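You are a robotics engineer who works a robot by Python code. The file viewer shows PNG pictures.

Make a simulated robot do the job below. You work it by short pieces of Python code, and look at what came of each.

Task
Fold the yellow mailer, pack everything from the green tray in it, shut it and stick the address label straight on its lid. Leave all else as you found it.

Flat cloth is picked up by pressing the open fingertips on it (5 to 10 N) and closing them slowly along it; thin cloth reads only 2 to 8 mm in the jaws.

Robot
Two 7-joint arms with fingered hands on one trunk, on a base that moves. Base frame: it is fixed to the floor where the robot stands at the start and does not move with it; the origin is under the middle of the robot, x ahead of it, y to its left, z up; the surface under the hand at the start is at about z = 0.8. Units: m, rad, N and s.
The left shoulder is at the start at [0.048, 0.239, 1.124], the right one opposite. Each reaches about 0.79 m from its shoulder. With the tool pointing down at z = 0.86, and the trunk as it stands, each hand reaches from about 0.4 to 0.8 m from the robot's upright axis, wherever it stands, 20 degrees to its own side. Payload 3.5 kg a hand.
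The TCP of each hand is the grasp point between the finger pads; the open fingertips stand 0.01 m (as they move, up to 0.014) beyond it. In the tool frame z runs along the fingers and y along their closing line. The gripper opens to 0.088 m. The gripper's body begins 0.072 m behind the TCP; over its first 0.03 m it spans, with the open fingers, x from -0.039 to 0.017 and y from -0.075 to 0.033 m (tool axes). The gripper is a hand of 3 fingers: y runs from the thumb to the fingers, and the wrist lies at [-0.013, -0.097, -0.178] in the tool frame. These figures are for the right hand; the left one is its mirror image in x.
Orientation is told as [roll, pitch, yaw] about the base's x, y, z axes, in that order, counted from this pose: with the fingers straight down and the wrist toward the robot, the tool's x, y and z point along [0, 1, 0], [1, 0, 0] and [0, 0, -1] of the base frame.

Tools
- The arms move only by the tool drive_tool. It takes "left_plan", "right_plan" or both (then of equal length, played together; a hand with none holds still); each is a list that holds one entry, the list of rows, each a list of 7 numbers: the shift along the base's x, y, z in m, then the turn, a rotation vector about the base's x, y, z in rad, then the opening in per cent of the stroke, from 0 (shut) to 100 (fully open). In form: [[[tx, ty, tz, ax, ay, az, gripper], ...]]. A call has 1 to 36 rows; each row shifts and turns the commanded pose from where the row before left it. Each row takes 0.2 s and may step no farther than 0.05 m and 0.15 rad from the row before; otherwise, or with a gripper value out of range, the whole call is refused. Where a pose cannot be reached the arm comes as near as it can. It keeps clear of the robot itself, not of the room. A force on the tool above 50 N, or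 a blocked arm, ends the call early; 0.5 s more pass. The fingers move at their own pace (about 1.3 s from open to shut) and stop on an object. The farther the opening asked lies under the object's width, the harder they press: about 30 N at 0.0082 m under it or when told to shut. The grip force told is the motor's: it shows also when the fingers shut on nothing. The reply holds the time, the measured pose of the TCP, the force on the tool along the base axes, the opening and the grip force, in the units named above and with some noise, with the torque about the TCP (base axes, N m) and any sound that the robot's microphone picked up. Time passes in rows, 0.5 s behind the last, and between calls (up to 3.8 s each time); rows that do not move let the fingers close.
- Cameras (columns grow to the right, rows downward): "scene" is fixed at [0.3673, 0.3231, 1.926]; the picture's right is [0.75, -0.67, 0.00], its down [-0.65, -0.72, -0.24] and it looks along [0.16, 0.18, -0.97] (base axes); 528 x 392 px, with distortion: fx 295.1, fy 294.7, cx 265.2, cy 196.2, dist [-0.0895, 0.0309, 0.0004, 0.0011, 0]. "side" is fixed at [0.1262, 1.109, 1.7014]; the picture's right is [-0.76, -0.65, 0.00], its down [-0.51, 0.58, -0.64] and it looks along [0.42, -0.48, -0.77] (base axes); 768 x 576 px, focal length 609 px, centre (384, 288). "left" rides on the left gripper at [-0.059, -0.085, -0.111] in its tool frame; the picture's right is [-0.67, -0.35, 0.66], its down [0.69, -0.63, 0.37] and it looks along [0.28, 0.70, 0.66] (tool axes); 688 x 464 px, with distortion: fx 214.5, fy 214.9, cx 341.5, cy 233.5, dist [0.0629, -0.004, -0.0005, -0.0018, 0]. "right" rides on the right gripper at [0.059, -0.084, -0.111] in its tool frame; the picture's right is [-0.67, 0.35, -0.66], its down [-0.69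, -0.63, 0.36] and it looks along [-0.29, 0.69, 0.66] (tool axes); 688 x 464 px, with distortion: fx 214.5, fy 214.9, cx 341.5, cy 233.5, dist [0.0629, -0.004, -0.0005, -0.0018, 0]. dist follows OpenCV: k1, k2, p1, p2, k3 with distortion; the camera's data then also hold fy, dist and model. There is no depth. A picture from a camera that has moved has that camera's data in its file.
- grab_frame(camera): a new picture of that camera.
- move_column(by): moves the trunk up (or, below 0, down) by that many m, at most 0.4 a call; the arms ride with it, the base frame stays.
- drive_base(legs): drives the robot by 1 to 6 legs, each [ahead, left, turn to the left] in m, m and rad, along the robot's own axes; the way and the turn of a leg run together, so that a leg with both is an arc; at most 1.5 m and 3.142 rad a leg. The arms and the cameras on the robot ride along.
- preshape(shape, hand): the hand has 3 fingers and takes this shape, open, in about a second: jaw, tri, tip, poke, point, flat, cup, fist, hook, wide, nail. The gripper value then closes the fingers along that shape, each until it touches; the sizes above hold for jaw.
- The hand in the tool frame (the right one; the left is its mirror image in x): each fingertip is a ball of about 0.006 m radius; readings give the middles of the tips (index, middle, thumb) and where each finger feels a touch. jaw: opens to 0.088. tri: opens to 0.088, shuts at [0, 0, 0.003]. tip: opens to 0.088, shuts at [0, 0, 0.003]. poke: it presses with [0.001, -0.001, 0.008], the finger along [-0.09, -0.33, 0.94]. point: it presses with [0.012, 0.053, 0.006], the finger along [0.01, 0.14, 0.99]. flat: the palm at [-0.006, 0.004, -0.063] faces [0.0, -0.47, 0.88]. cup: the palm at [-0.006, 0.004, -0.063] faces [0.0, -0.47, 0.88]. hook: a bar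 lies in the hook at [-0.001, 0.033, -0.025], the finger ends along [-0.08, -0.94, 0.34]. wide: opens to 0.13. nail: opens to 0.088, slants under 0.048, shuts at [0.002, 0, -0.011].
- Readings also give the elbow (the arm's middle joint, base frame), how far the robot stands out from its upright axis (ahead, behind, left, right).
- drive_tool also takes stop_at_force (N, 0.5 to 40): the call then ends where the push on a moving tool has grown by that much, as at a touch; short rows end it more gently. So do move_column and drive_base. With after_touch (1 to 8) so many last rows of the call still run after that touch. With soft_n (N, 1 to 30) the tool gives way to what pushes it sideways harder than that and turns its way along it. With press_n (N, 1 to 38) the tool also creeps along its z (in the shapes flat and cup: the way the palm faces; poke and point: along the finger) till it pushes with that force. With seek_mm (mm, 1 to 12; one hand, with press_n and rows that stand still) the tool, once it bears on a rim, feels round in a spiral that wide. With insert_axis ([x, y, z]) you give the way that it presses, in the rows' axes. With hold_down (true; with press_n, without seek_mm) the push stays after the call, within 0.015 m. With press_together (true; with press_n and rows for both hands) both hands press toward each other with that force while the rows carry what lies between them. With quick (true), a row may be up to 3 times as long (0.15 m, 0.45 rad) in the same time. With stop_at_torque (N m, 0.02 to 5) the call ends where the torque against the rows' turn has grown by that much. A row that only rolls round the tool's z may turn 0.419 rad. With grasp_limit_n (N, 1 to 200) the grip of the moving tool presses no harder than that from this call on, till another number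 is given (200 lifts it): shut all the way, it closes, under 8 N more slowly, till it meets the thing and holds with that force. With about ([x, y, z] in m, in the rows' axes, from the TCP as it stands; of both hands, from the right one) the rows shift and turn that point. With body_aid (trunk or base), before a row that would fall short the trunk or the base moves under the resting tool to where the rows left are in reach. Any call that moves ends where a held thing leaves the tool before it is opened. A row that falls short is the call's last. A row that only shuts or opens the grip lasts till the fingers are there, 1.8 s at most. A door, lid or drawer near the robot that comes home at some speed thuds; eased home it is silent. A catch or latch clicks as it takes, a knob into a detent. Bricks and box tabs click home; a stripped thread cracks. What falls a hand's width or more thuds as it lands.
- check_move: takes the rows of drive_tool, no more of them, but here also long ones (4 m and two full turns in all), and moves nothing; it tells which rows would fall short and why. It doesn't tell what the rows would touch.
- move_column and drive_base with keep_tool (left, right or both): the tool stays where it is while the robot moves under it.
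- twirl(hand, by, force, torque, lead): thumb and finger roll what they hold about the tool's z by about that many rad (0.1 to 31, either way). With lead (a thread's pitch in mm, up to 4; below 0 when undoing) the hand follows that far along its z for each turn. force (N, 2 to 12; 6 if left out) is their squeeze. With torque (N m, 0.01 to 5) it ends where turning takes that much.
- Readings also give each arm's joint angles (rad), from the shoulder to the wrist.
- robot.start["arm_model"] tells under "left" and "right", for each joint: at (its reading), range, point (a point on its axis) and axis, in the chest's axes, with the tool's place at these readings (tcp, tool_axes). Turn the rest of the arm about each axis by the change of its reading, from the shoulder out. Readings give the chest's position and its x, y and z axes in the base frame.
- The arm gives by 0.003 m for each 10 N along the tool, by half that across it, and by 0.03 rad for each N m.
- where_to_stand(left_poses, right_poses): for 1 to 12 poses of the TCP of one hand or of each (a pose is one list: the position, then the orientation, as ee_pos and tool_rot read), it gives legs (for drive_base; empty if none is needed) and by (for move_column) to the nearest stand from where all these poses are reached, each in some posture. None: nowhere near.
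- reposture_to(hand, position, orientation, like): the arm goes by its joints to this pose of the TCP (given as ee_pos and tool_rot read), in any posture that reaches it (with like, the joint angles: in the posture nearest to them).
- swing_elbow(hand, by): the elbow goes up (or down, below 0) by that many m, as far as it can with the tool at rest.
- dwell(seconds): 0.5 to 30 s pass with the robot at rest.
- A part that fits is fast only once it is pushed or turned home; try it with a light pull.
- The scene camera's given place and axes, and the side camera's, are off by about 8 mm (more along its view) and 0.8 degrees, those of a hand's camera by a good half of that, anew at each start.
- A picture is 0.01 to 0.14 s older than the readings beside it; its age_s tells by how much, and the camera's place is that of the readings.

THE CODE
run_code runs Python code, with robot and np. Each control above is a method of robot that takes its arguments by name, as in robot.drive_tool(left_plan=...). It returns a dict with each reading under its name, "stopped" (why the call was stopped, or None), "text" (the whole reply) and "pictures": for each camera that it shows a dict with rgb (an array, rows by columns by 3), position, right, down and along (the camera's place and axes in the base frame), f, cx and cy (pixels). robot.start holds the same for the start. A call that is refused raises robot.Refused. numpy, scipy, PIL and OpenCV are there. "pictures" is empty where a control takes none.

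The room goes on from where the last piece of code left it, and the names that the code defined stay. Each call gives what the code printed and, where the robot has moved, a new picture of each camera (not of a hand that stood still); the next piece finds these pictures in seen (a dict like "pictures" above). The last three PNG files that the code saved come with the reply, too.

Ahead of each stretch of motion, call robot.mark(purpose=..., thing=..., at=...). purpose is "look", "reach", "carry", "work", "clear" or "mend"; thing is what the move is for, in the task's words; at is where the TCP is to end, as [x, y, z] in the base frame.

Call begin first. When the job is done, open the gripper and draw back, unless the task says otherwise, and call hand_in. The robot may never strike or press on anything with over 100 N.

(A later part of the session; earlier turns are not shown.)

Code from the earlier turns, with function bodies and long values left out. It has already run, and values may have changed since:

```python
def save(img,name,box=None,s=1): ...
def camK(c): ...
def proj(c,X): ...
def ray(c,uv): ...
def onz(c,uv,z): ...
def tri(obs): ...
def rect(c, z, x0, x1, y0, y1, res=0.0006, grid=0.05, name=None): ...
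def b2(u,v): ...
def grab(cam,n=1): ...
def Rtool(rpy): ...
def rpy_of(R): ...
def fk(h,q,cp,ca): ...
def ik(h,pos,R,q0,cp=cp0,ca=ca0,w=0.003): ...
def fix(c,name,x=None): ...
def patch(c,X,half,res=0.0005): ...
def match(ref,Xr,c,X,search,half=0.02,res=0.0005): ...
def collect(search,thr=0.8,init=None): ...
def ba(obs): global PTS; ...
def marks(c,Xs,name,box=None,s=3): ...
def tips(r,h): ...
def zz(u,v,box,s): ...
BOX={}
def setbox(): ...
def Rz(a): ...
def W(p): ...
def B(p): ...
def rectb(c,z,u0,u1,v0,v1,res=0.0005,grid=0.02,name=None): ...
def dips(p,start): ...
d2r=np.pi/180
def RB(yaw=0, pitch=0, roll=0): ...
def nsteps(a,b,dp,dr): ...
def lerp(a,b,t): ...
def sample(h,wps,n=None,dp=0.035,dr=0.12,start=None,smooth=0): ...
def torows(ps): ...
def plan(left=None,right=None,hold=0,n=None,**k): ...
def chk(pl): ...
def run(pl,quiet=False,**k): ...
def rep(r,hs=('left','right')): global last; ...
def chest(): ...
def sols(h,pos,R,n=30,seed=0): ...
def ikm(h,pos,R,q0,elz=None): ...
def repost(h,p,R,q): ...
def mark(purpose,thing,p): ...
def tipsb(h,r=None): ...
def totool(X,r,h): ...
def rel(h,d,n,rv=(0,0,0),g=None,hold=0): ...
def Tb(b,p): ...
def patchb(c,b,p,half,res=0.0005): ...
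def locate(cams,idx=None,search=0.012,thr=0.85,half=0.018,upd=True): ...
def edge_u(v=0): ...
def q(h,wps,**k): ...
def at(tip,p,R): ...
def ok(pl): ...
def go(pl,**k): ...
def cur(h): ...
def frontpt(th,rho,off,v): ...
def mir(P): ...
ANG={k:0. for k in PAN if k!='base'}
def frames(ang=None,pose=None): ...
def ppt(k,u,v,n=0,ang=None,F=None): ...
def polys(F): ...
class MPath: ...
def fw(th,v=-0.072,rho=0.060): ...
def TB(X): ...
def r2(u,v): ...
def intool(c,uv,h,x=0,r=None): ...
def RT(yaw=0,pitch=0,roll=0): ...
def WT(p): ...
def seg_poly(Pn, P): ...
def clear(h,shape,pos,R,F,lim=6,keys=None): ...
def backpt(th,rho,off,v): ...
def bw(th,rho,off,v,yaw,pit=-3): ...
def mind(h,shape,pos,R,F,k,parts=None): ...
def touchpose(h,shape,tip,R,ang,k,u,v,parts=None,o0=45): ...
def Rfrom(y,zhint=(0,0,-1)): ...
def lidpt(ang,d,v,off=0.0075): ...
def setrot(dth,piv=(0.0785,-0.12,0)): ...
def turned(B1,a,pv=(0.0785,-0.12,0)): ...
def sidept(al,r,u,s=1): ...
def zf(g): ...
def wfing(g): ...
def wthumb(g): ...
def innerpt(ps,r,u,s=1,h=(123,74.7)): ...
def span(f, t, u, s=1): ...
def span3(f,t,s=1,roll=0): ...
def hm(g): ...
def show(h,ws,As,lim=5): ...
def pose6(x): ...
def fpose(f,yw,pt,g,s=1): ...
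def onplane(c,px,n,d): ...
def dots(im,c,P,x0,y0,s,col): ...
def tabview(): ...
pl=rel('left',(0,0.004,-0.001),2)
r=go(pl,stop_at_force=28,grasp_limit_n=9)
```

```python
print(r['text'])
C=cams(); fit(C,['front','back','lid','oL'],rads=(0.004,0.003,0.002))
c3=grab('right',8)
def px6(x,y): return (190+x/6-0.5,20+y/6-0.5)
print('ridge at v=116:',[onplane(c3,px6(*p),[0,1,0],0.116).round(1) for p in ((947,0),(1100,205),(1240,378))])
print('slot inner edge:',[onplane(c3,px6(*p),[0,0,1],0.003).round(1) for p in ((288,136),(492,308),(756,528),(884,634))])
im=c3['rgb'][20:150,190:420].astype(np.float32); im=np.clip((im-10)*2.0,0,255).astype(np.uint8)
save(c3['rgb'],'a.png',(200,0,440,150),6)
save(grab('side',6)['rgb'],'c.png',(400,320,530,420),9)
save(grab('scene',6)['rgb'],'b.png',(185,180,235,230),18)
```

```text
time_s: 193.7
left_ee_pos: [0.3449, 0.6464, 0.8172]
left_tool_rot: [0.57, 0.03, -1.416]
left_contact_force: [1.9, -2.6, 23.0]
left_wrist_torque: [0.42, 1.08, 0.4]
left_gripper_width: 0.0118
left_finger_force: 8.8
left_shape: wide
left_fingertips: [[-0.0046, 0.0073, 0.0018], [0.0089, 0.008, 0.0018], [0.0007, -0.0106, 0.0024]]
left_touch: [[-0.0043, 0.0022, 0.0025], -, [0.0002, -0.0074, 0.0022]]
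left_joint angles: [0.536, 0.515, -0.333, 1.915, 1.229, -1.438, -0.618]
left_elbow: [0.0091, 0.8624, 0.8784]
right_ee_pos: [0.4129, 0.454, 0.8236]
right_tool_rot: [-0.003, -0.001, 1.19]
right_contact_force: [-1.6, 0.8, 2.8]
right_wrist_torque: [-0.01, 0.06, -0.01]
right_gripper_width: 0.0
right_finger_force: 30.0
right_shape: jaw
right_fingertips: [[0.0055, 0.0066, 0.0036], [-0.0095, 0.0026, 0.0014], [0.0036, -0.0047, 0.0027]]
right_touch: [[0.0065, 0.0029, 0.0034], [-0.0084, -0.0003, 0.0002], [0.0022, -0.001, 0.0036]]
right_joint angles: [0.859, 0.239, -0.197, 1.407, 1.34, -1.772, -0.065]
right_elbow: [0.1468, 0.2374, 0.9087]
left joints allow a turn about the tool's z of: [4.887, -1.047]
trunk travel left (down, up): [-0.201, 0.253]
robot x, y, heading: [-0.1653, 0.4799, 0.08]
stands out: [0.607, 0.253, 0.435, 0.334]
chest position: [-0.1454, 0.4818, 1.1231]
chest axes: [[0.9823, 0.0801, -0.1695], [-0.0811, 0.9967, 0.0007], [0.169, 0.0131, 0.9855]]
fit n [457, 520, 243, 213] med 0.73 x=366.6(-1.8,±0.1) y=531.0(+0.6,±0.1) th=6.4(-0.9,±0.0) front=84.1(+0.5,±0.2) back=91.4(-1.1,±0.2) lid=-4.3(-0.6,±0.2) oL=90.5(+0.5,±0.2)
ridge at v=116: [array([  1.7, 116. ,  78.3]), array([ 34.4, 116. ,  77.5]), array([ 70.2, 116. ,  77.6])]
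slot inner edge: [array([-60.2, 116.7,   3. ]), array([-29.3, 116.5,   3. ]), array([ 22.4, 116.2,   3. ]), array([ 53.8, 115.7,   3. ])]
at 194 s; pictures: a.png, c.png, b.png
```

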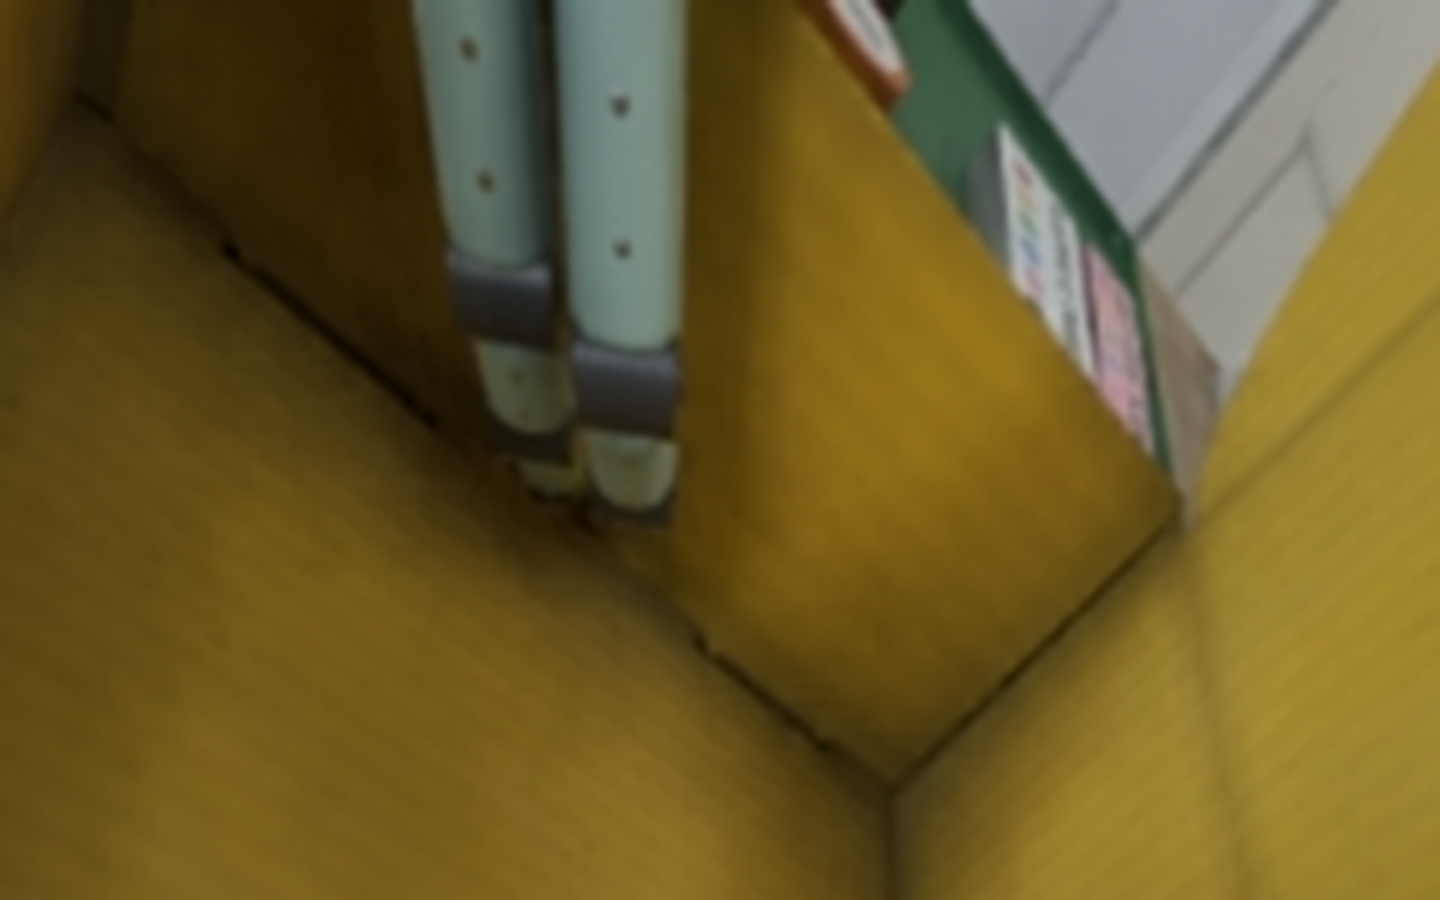

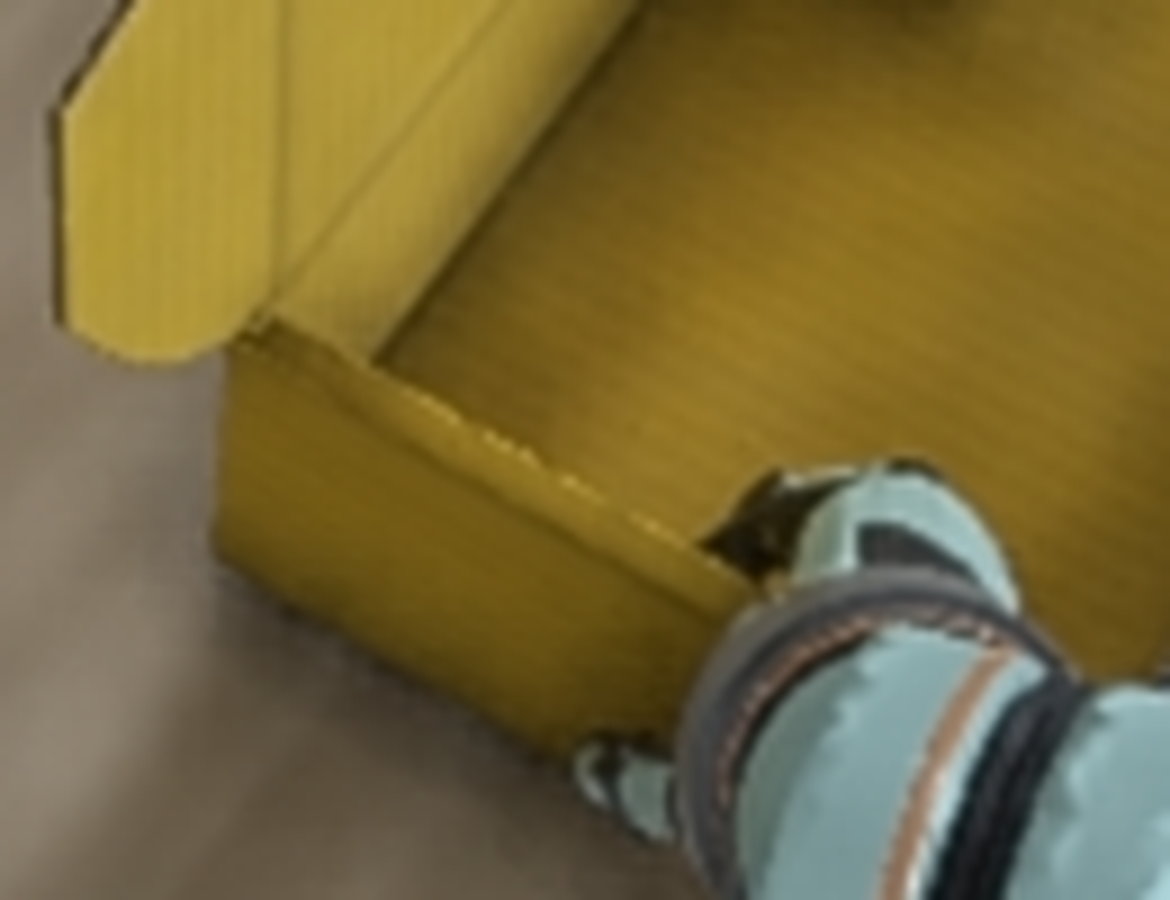

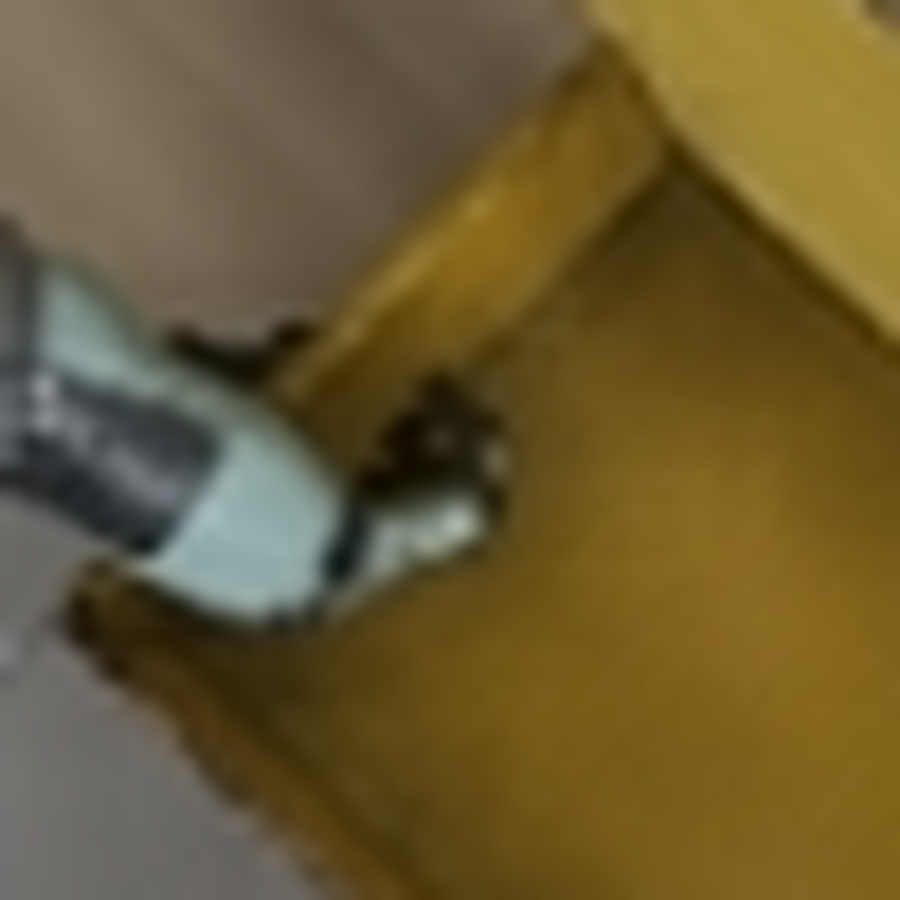

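```python
mark('work','yellow mailer (press the left inner wall against the ears)',cur('left')[0])
r=go(rel('left',(0,0.002,0),3,hold=2),grasp_limit_n=24); rep(r,['right']); print(tipsb('left'), r['left_wrist_torque'])
tabview(); save(grab('left',3)['rgb'],'b.png',(220,100,470,320),4)
```

```text
t 194.8 stopped None ["left joints allow a turn about the tool's z of: [4.887, -1.047]"]
  left uvz [ -9.2 117.7  19.2] y/p/r [-88.8   2.2  32.3] F [ 1.3 -5.1 20.2] w 0.0097 g 23.8 [('left_touch', [[-0.0012, 0.0025, 0.0007], [0.0089, 0.0033, 0.0026], [0.0011, -0.0057, 0.0014]])]
t 194.8 stopped None ["left joints allow a turn about the tool's z of: [4.887, -1.047]"]
  right uvz [ 37.5 -81.8  24.1] y/p/r [61.8 -0.1 -0.2] F [-3.3  2.4  2.2] w 0.0 g 30.2 [('right_touch', [[0.0063, 0.0038, 0.0028], [-0.0081, -0.0003, 0.0016], [0.0026, -0.001, 0.0027]])]
[[ -9.2 111.5  17.1]
 [ -0.7 111.1  22.6]
 [ -7.4 127.9  19.8]] [0.49, 1.24, 0.47]
at 195 s; pictures: scene, side, a.png, b.png
```

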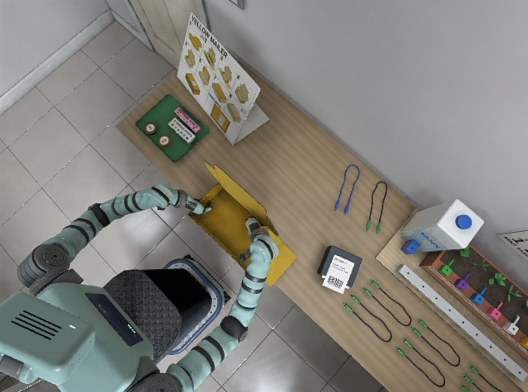

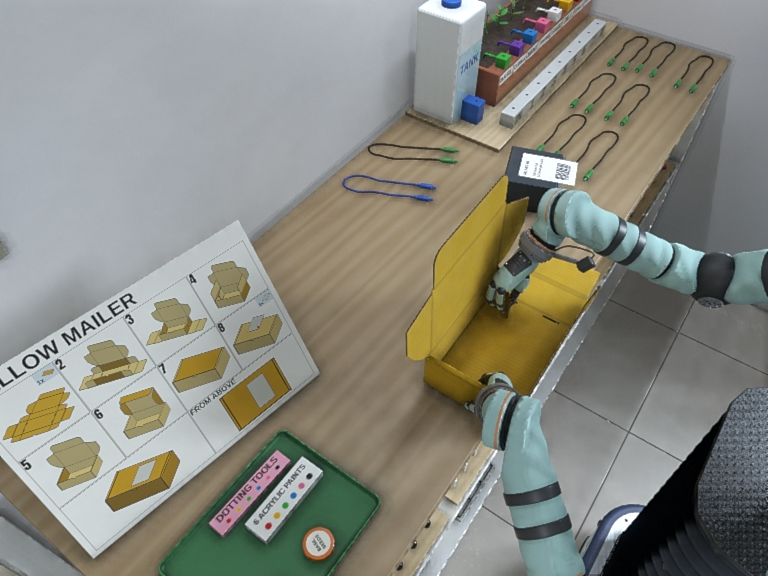

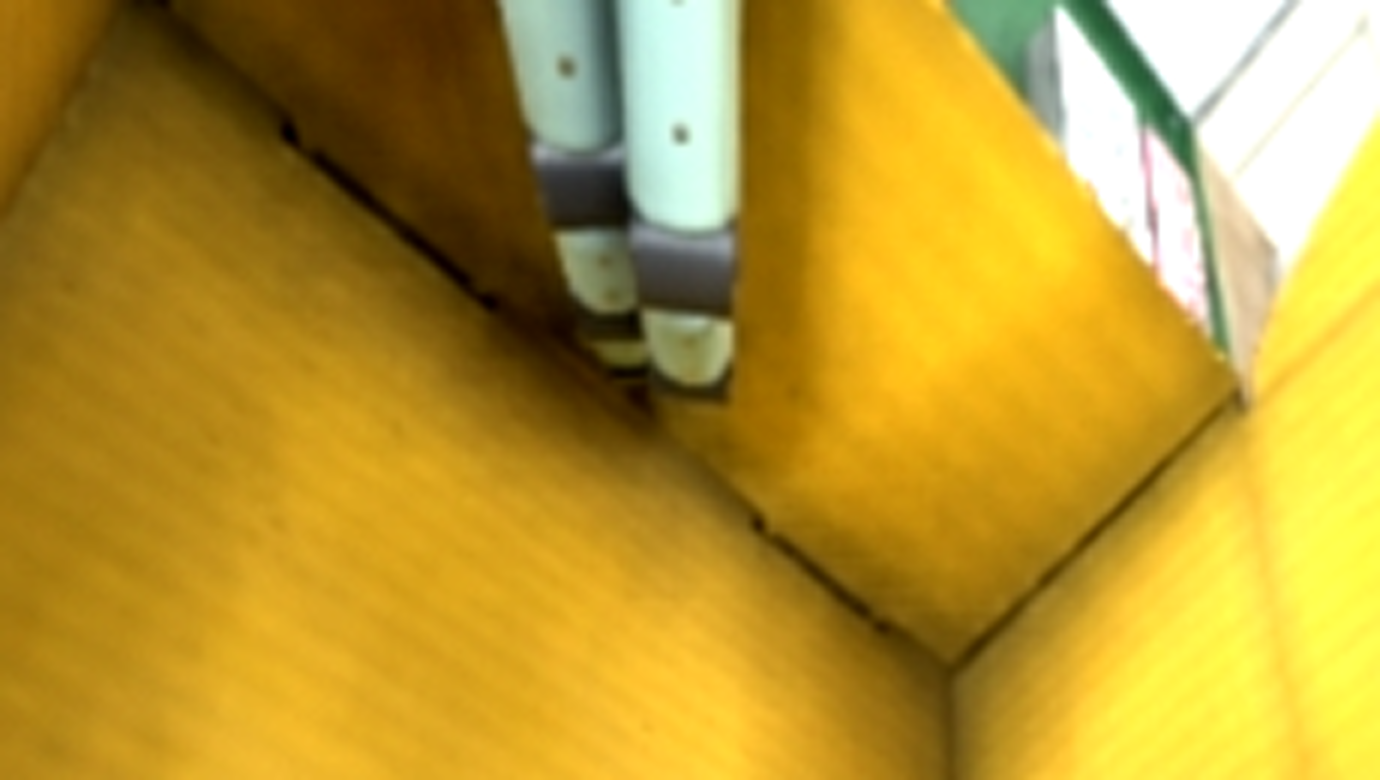

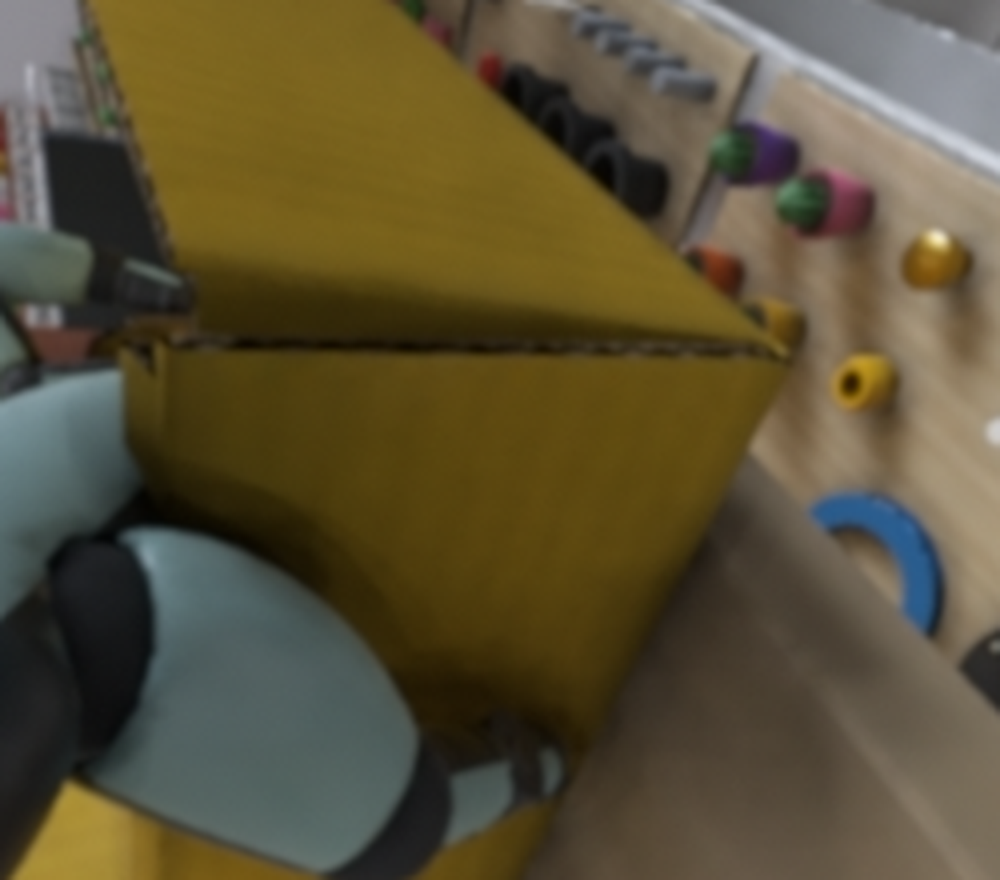

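```python
mark('work','yellow mailer (press the left wall top down until the tabs click)',cur('left')[0]-[0,0,0.005])
r=go(rel('left',(0,-0.002,-0.003),5,(0,-3,0),hold=2),stop_at_force=18,grasp_limit_n=8); rep(r,['right']); print(tipsb('left'), r['left_wrist_torque'])
tabview(); save(grab('left',3)['rgb'],'b.png',(220,100,470,320),4)
```

```text
t 196.4 stopped None ["left joints allow a turn about the tool's z of: [4.887, -1.047]", 'heard: click, click']
  left uvz [ -9.2 118.9  18.4] y/p/r [-88.7   2.8  34.7] F [ 4.5 -3.2 30. ] w 0.0108 g 8.1 [('left_touch', [[-0.0055, 0.0016, 0.0021], [0.0104, 0.0026, 0.002], [0.0015, -0.0072, 0.0021]])]
t 196.4 stopped None ["left joints allow a turn about the tool's z of: [4.887, -1.047]", 'heard: click, click']
  right uvz [ 36.7 -81.3  24.1] y/p/r [61.9 -0.1 -0.3] F [-2.5  2.   3. ] w 0.0 g 30.0 [('right_touch', [[0.0073, 0.0025, 0.0039], [-0.0091, -0.0007, 0.0011], [0.0027, -0.0011, 0.0036]])]
[[-11.5 111.5  13.3]
 [ -0.1 111.8  21.6]
 [ -6.3 129.7  18.3]] [0.44, 1.63, 0.51]
at 196 s; pictures: scene, side, a.png, b.png
```

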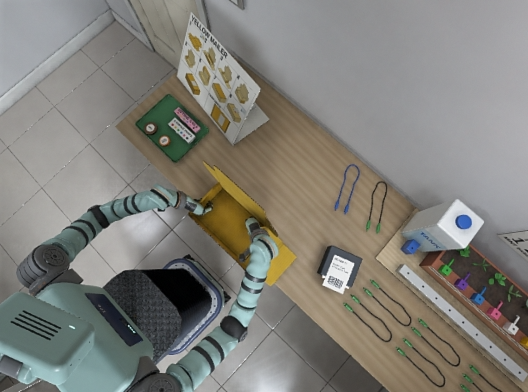

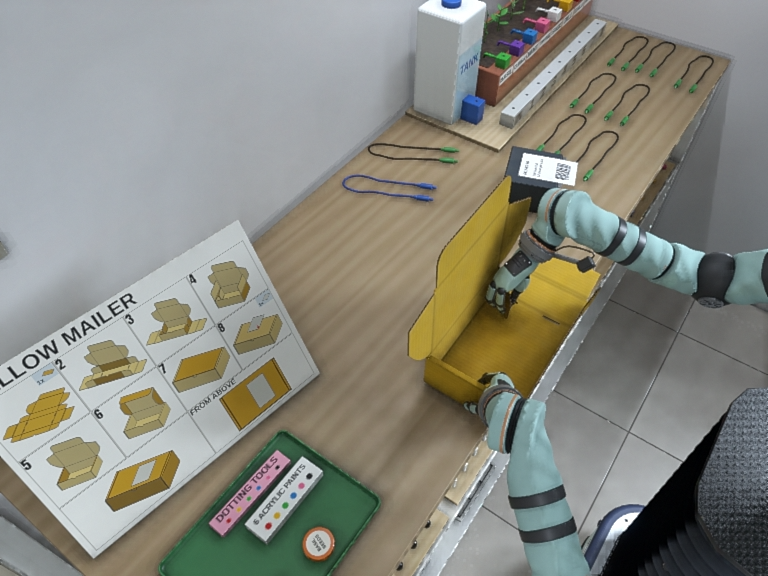

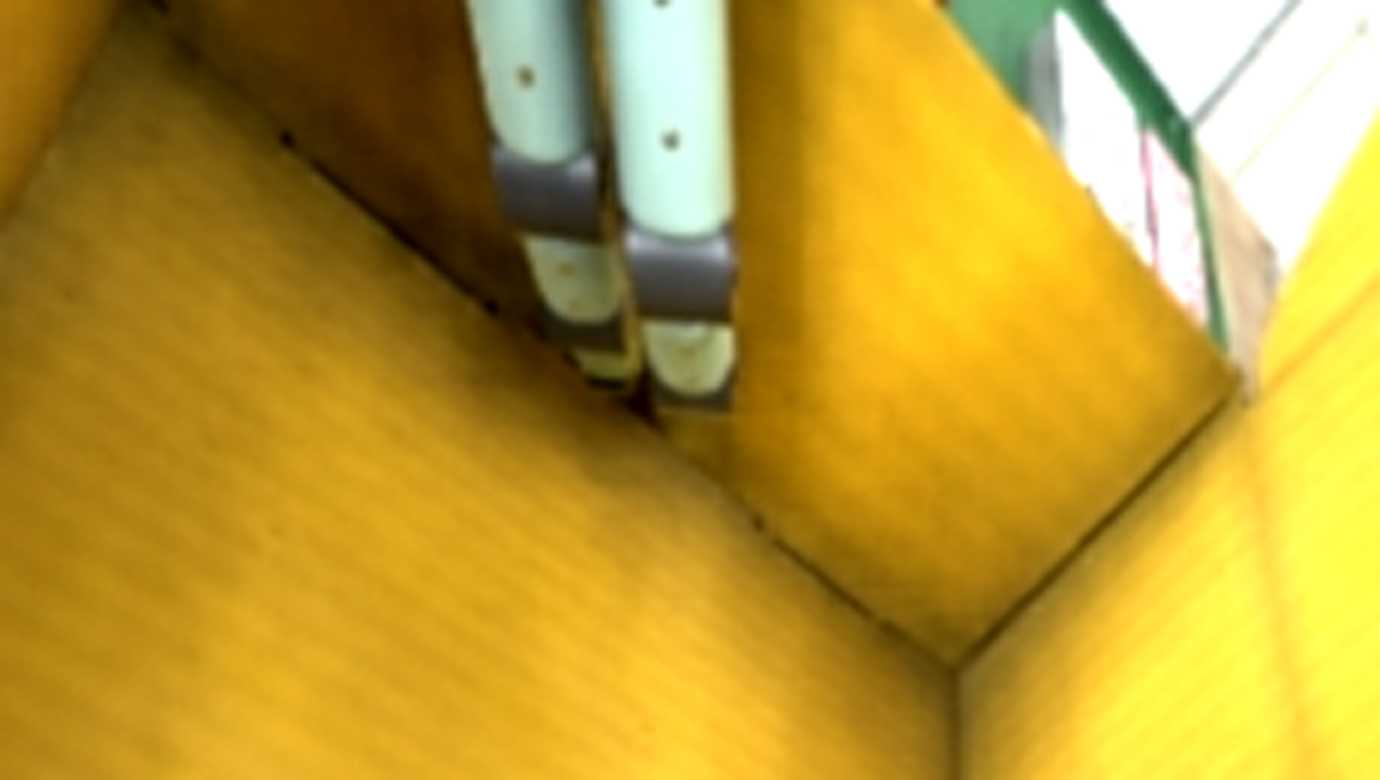

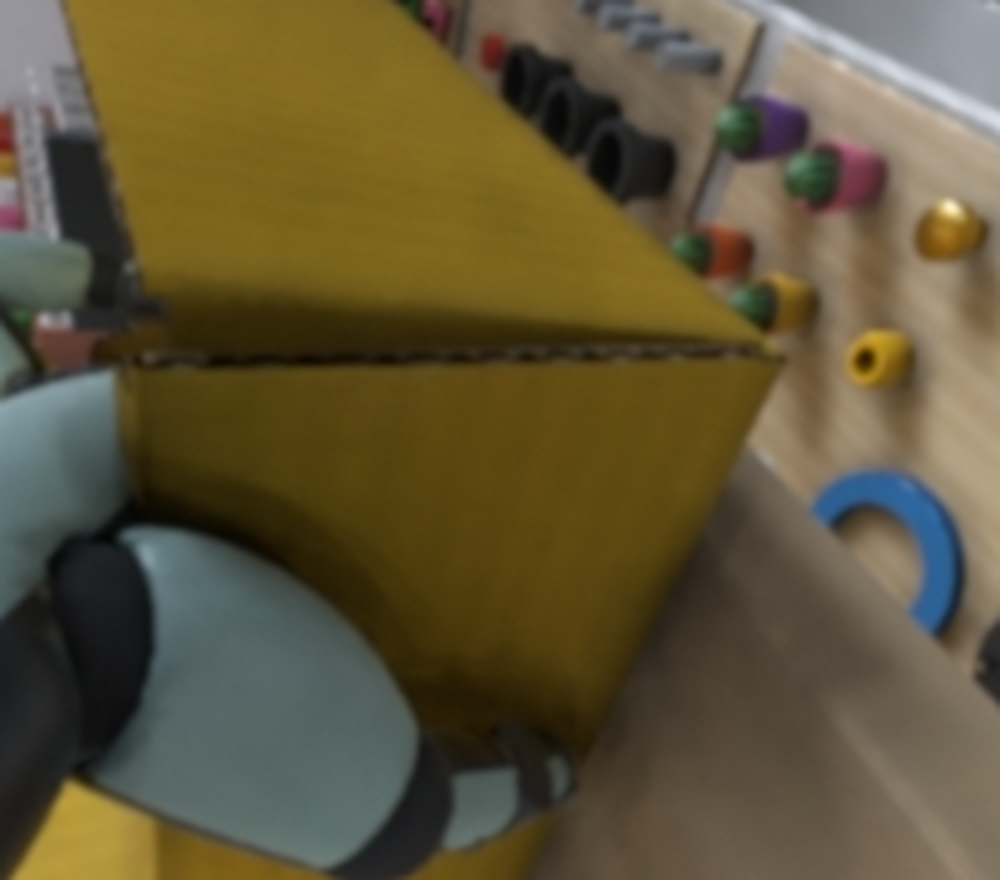

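```python
ANG.update(sL=85,iL=95,front=86,back=90,feL=90,beL=90)
p,R,g=cur('right'); pe=p+Rz(BOX['th'])@np.array([-0.018,-0.006,0.001])
mark('work','yellow mailer (turn it so that its right side overhangs the table)',pe)
pl={**rel('left',(0.0,0.001,0.008),3,(0,1.5,0),hold=5),'right':[[0.]*7]*2+rel('right',(-0.018,-0.006,0.001),6,(0,0,-8))['right']}
r=go(pl)
B1=dict(c=BOX['c'].copy(),th=BOX['th']); turned(B1,-4.2,(-0.009,0.119,0))
C=cams(); fit(C,['front','back','lid','duR','duL','feR','beR'],rads=(0.008,0.005,0.003,0.002)); rep(r)
print([ (v,round(edge_u(v/1000)*1000)) for v in (123,0,-123,-275,-430)])
views(C,(0,1,3))
```

```text
t 198.3 stopped None ["left joints allow a turn about the tool's z of: [4.887, -1.047]", "right joints allow a turn about the tool's z of: [1.571, -1.571]"]
  left uvz [ -9.  117.9  20.4] y/p/r [-89.1   1.7  34.7] F [-1.1 -5.9  9.2] w 0.0081 g 7.5 [('left_touch', [[-0.0038, 0.0041, 0.0026], [0.0092, 0.0047, 0.0038], [0.0, -0.0052, 0.0013]])]
  right uvz [ 17.3 -88.7  22.8] y/p/r [54.1  0.1 -0.1] F [-0.1  2.1 -0.1] w 0.0 g 30.0 [('right_touch', [[0.0059, 0.003, 0.0036], [-0.0086, 0.0, 0.0012], [0.0024, -0.001, 0.0033]])]
fit n [461, 502, 223, 163] med 0.85 x=359.5(+1.5,±0.1) y=527.7(-2.0,±0.1) th=2.0(-0.2,±0.0) front=83.3(-2.7,±0.3) back=92.2(+2.2,±0.2) lid=-4.4(-0.2,±0.3) duR=12.2(-1.2,±0.4) duL=-1.9(+0.1,±0.4) feR=-6.7(-1.7,±0.3) beR=130.4(-2.8,±0.4)
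t 198.3 stopped None ["left joints allow a turn about the tool's z of: [4.887, -1.047]", "right joints allow a turn about the tool's z of: [1.571, -1.571]"]
  left uvz [-10.8 119.9  20.4] y/p/r [-84.7   1.7  34.7] F [-0.6 -6.   9.2] w 0.0081 g 7.5 [('left_touch', [[-0.0038, 0.0041, 0.0026], [0.0092, 0.0047, 0.0038], [0.0, -0.0052, 0.0013]])]
  right uvz [ 31.3 -84.   22.8] y/p/r [58.5  0.1 -0.1] F [-0.2  2.1 -0.1] w 0.0 g 30.0 [('right_touch', [[0.0059, 0.003, 0.0036], [-0.0086, 0.0, 0.0012], [0.0024, -0.001, 0.0033]])]
[(123, -52), (0, -45), (-123, -37), (-275, -28), (-430, -19)]
at 198 s; pictures: scene, right, side, a.png, b.png, c.png
```

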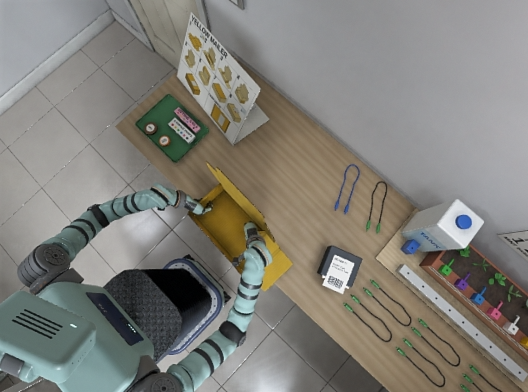

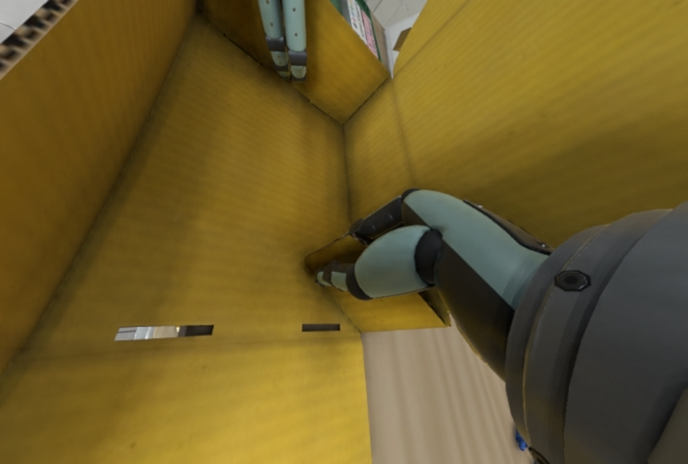

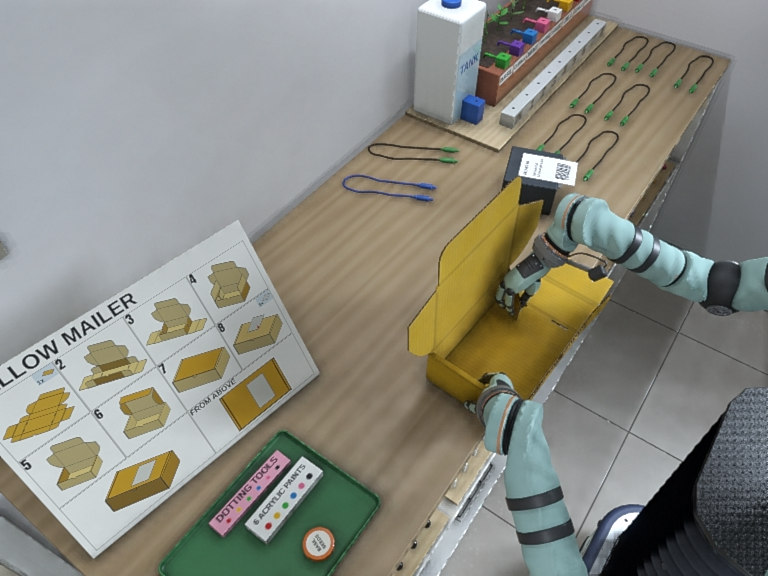

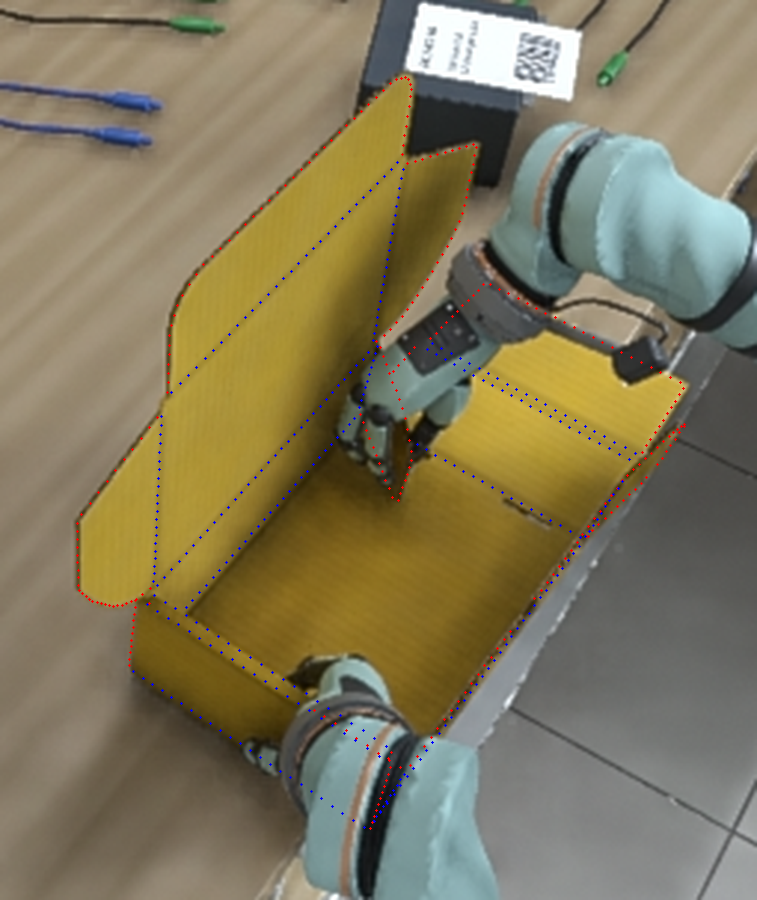

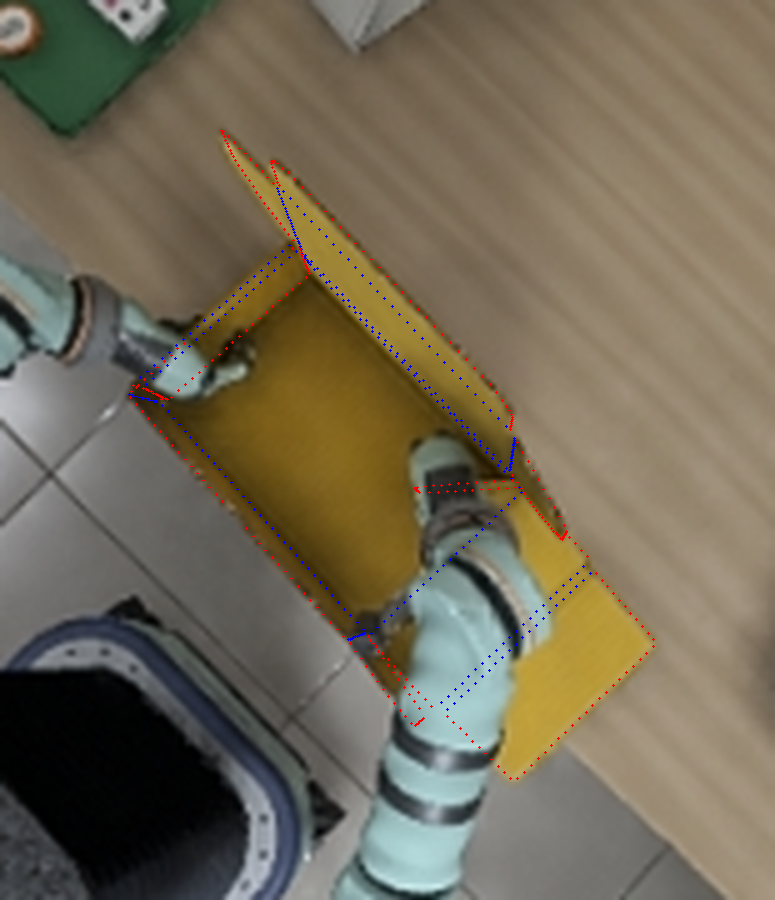

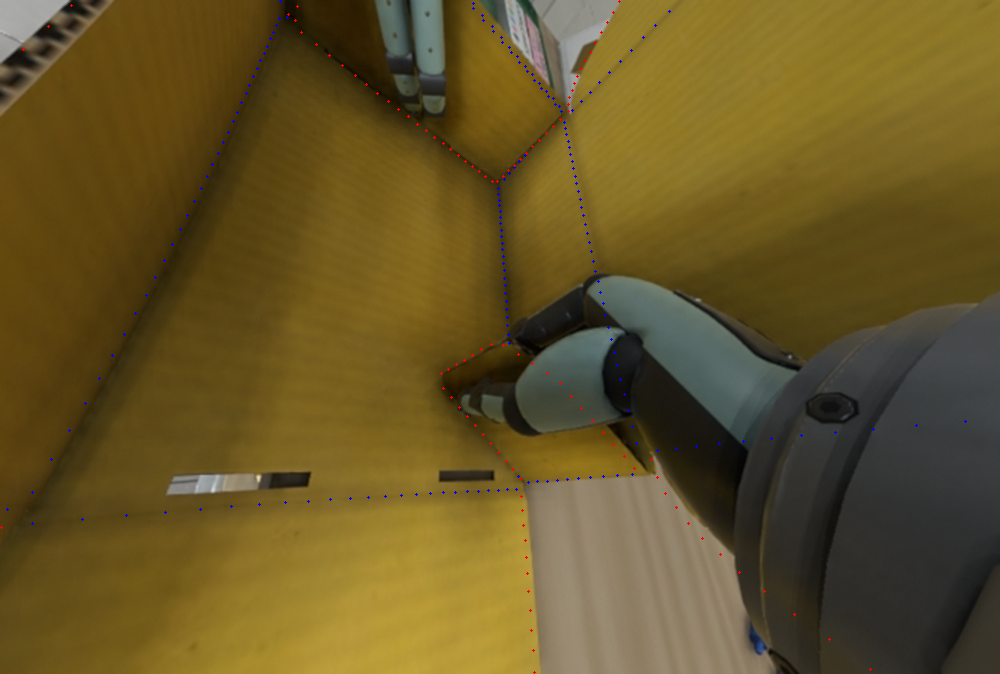

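```python
w=[(W([-0.006,0.119,0.030]),RB(-87,3,24),30),(W([0.006,0.112,0.029]),RB(-90,7,8),55),fpose((14,62,12.5),-90,8,60)]
show('left',w,[{}]*3,12)
pl=plan(left=w,dp=0.012,dr=0.12)
mark('reach','yellow mailer (hold its floor down)',w[-1][0])
r=go(pl)
mark('work','yellow mailer (hold its floor down)',w[-1][0])
r=robot.drive_tool(left_plan=[[[0,0,0,0,0,0,60]]*5],press_n=14,hold_down=True); rep(r); print(tipsb('left'))
C=cams(); fit(C,['front','back','lid','duR','duL','feR','beR','oL'],rads=(0.005,0.003,0.002)); views(C,(0,2,3))
```

```text
[ -6. 119.  30.] [-87.   3.  24.] 30 ['thenar-oL 12-', 'thenar-sL 12-']
[  6. 112.  29.] [-90.   7.   8.] 55 ['idx2-base 11+', 'thenar-oL 6-', 'thenar-sL 6-', 'th-oL 11-', 'th-sL 11-']
[ 12. 106.  22.] [-90.   8.   0.] 60 ['idx2-base 3+', 'idx2-table 7', 'mid2-base 3+', 'mid2-table 7', 'thenar-beL 4-', 'thenar-oL -2-', 'thenar-sL -2-', 'thenar-iL 4+', 'th-beL 9-', 'th-oL 5-', 'th-sL 5+', 'th-iL 12+', 'flange-duL 12+']
t 200.1 stopped None ["left joints allow a turn about the tool's z of: [1.396, -2.793]"]
  left uvz [ 11.7 108.1  20.2] y/p/r [-89.9   7.9  -0.1] F [0.  0.7 3.1] w 0.0842 g 0.0 [('left_touch', [None, None, [-0.007, -0.0264, -0.0516]])]
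t 201.3 stopped None ["left joints allow a turn about the tool's z of: [1.222, -2.793]"]
  left uvz [ 12.8 109.4  19.4] y/p/r [-89.9   7.8  -0.3] F [ 1.1  5.1 14.5] w 0.0774 g 0.0 [('left_touch', [None, None, [-0.0079, -0.0234, -0.0528]])]
  right uvz [ 32.8 -82.6  23.6] y/p/r [58.4  0.2  0. ] F [ 0.  -2.2 -0.3] w 0.0 g 29.8 [('right_touch', [[0.006, 0.0027, 0.0027], [-0.008, -0.0022, 0.0007], [0.0018, -0.0012, 0.0033]])]
[[  7.9  65.4   9.8]
 [ 22.1  65.4  10.3]
 [ 11.9 153.6  22.1]]
fit n [259, 424, 139, 88] med 1.24 x=360.9(+1.4,±0.2) y=528.4(+0.7,±0.2) th=-0.1(-2.1,±0.1) front=84.3(+1.0,±0.3) back=91.6(-0.6,±0.3) lid=-5.3(-0.8,±0.4) duR=15.3(+3.2,±0.6) duL=11.6(+13.5,±1.0) feR=-4.2(+2.5,±0.7) beR=130.9(+0.5,±0.4) oL=90.4(-0.1,±0.3)
at 201 s; pictures: scene, left, side, a.png, b.png, c.png
```

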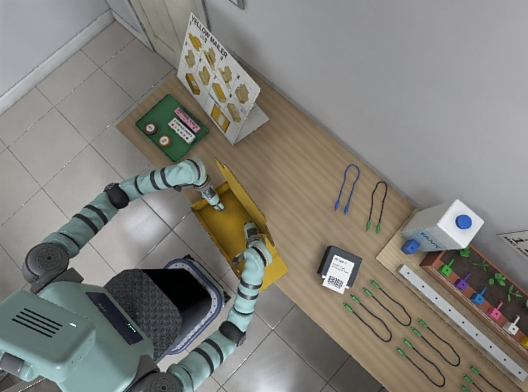

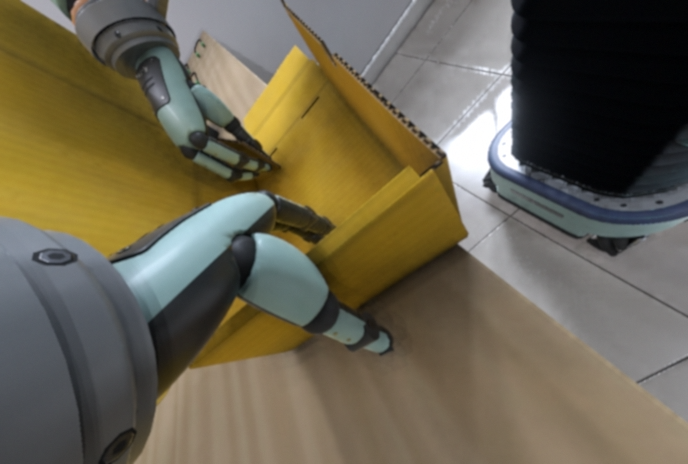

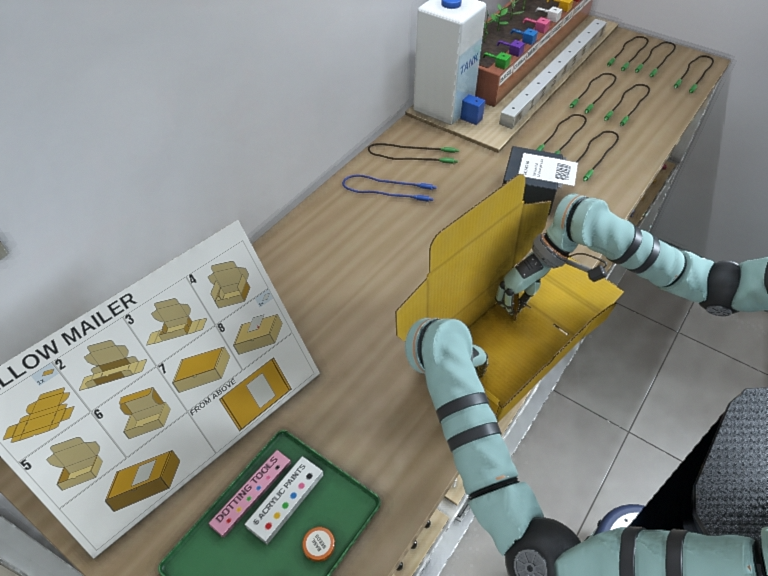

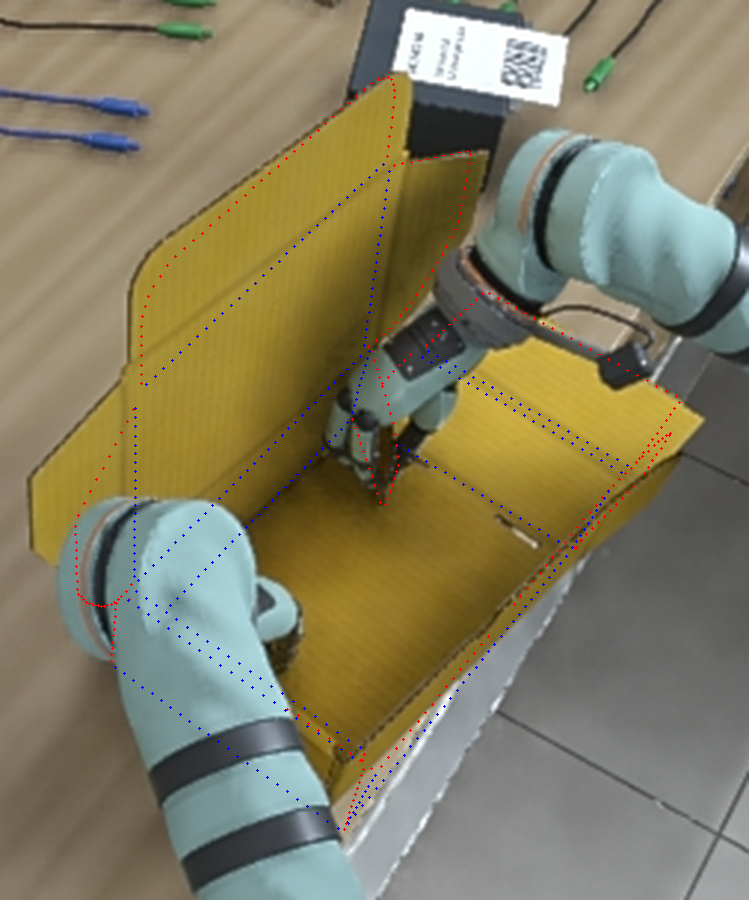

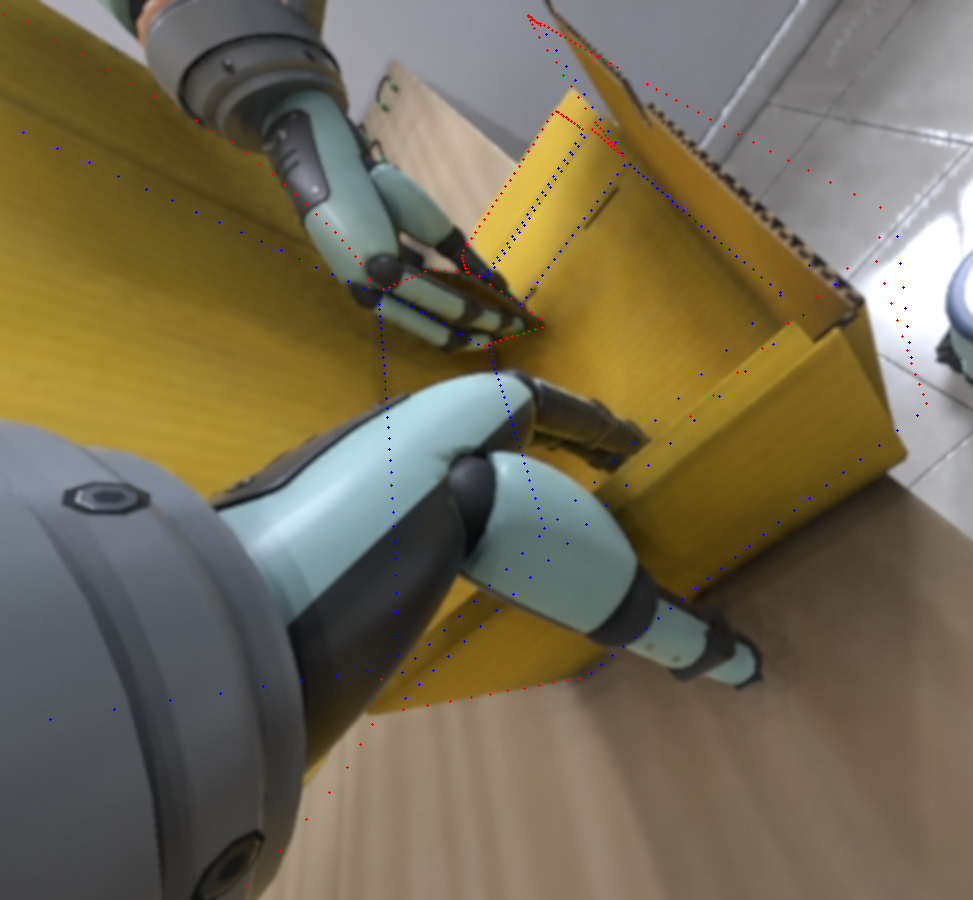

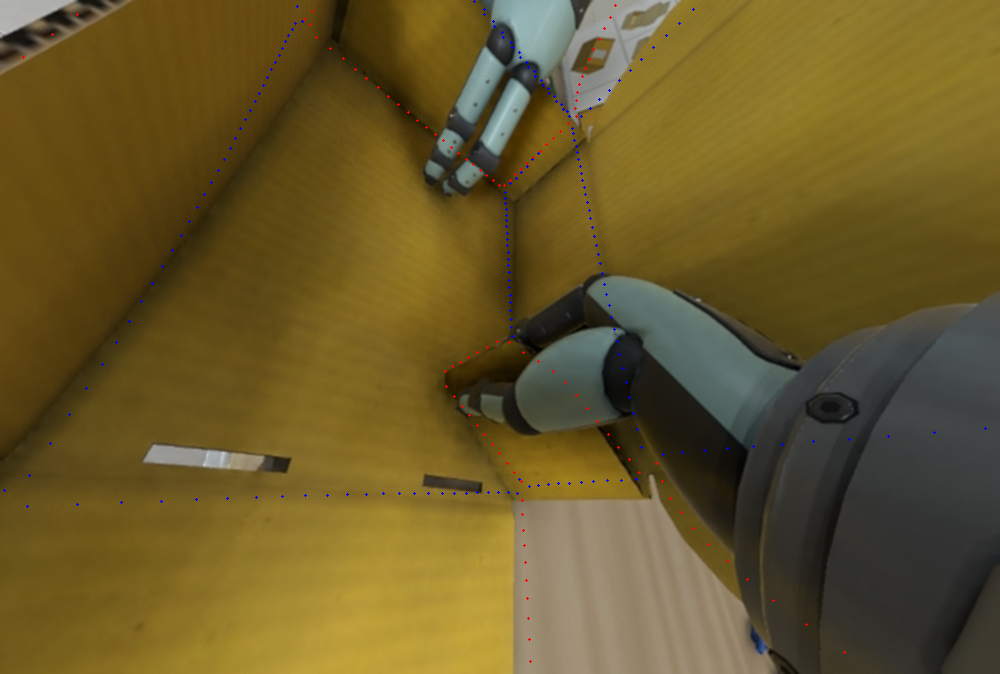

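```python
B2={'c':np.array([0.3595,0.5277,0.8]),'th':2.0*d2r}
turned(B2,-5.5,(0.0785,-0.12,0)); ANG.update(duL=-2,duR=12,front=84,back=91,lid=-4.4,beR=126,feR=-6)
fit(C,['front','back','lid','duR','duL','feR','beR','oL'],rads=(0.010,0.006,0.004,0.003,0.002)); rep(last); print(tipsb('left'))
print([ (v,round(edge_u(v/1000)*1000)) for v in (123,0,-123,-275,-430)])
views(C,(0,2,3))
```

```text
fit n [409, 529, 235, 187] med 0.7 x=364.7(-6.4,±0.1) y=528.9(-6.1,±0.1) th=-4.9(-1.4,±0.0) front=84.9(+0.9,±0.1) back=90.2(-0.8,±0.2) lid=-3.6(+0.8,±0.3) duR=12.1(+0.1,±0.5) duL=-1.7(+0.3,±0.3) feR=-4.8(+1.2,±0.3) beR=134.0(+8.0,±0.3) oL=89.2(-1.2,±0.2)
t 201.3 stopped None ["left joints allow a turn about the tool's z of: [1.222, -2.793]"]
  left uvz [ -5.6 108.5  19.4] y/p/r [-83.    7.8  -0.3] F [ 0.5  5.2 14.5] w 0.0774 g 0.0 [('left_touch', [None, None, [-0.0079, -0.0234, -0.0528]])]
  right uvz [ 37.3 -79.7  23.6] y/p/r [65.3  0.2  0. ] F [ 0.3 -2.2 -0.3] w 0.0 g 29.8 [('right_touch', [[0.006, 0.0027, 0.0027], [-0.008, -0.0022, 0.0007], [0.0018, -0.0012, 0.0033]])]
[[ -5.1  64.2   9.8]
 [  9.   65.8  10.3]
 [-11.8 152.2  22.1]]
[(123, -73), (0, -51), (-123, -29), (-275, -1), (-430, 27)]
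at 201 s; pictures: a.png, b.png, c.png
```

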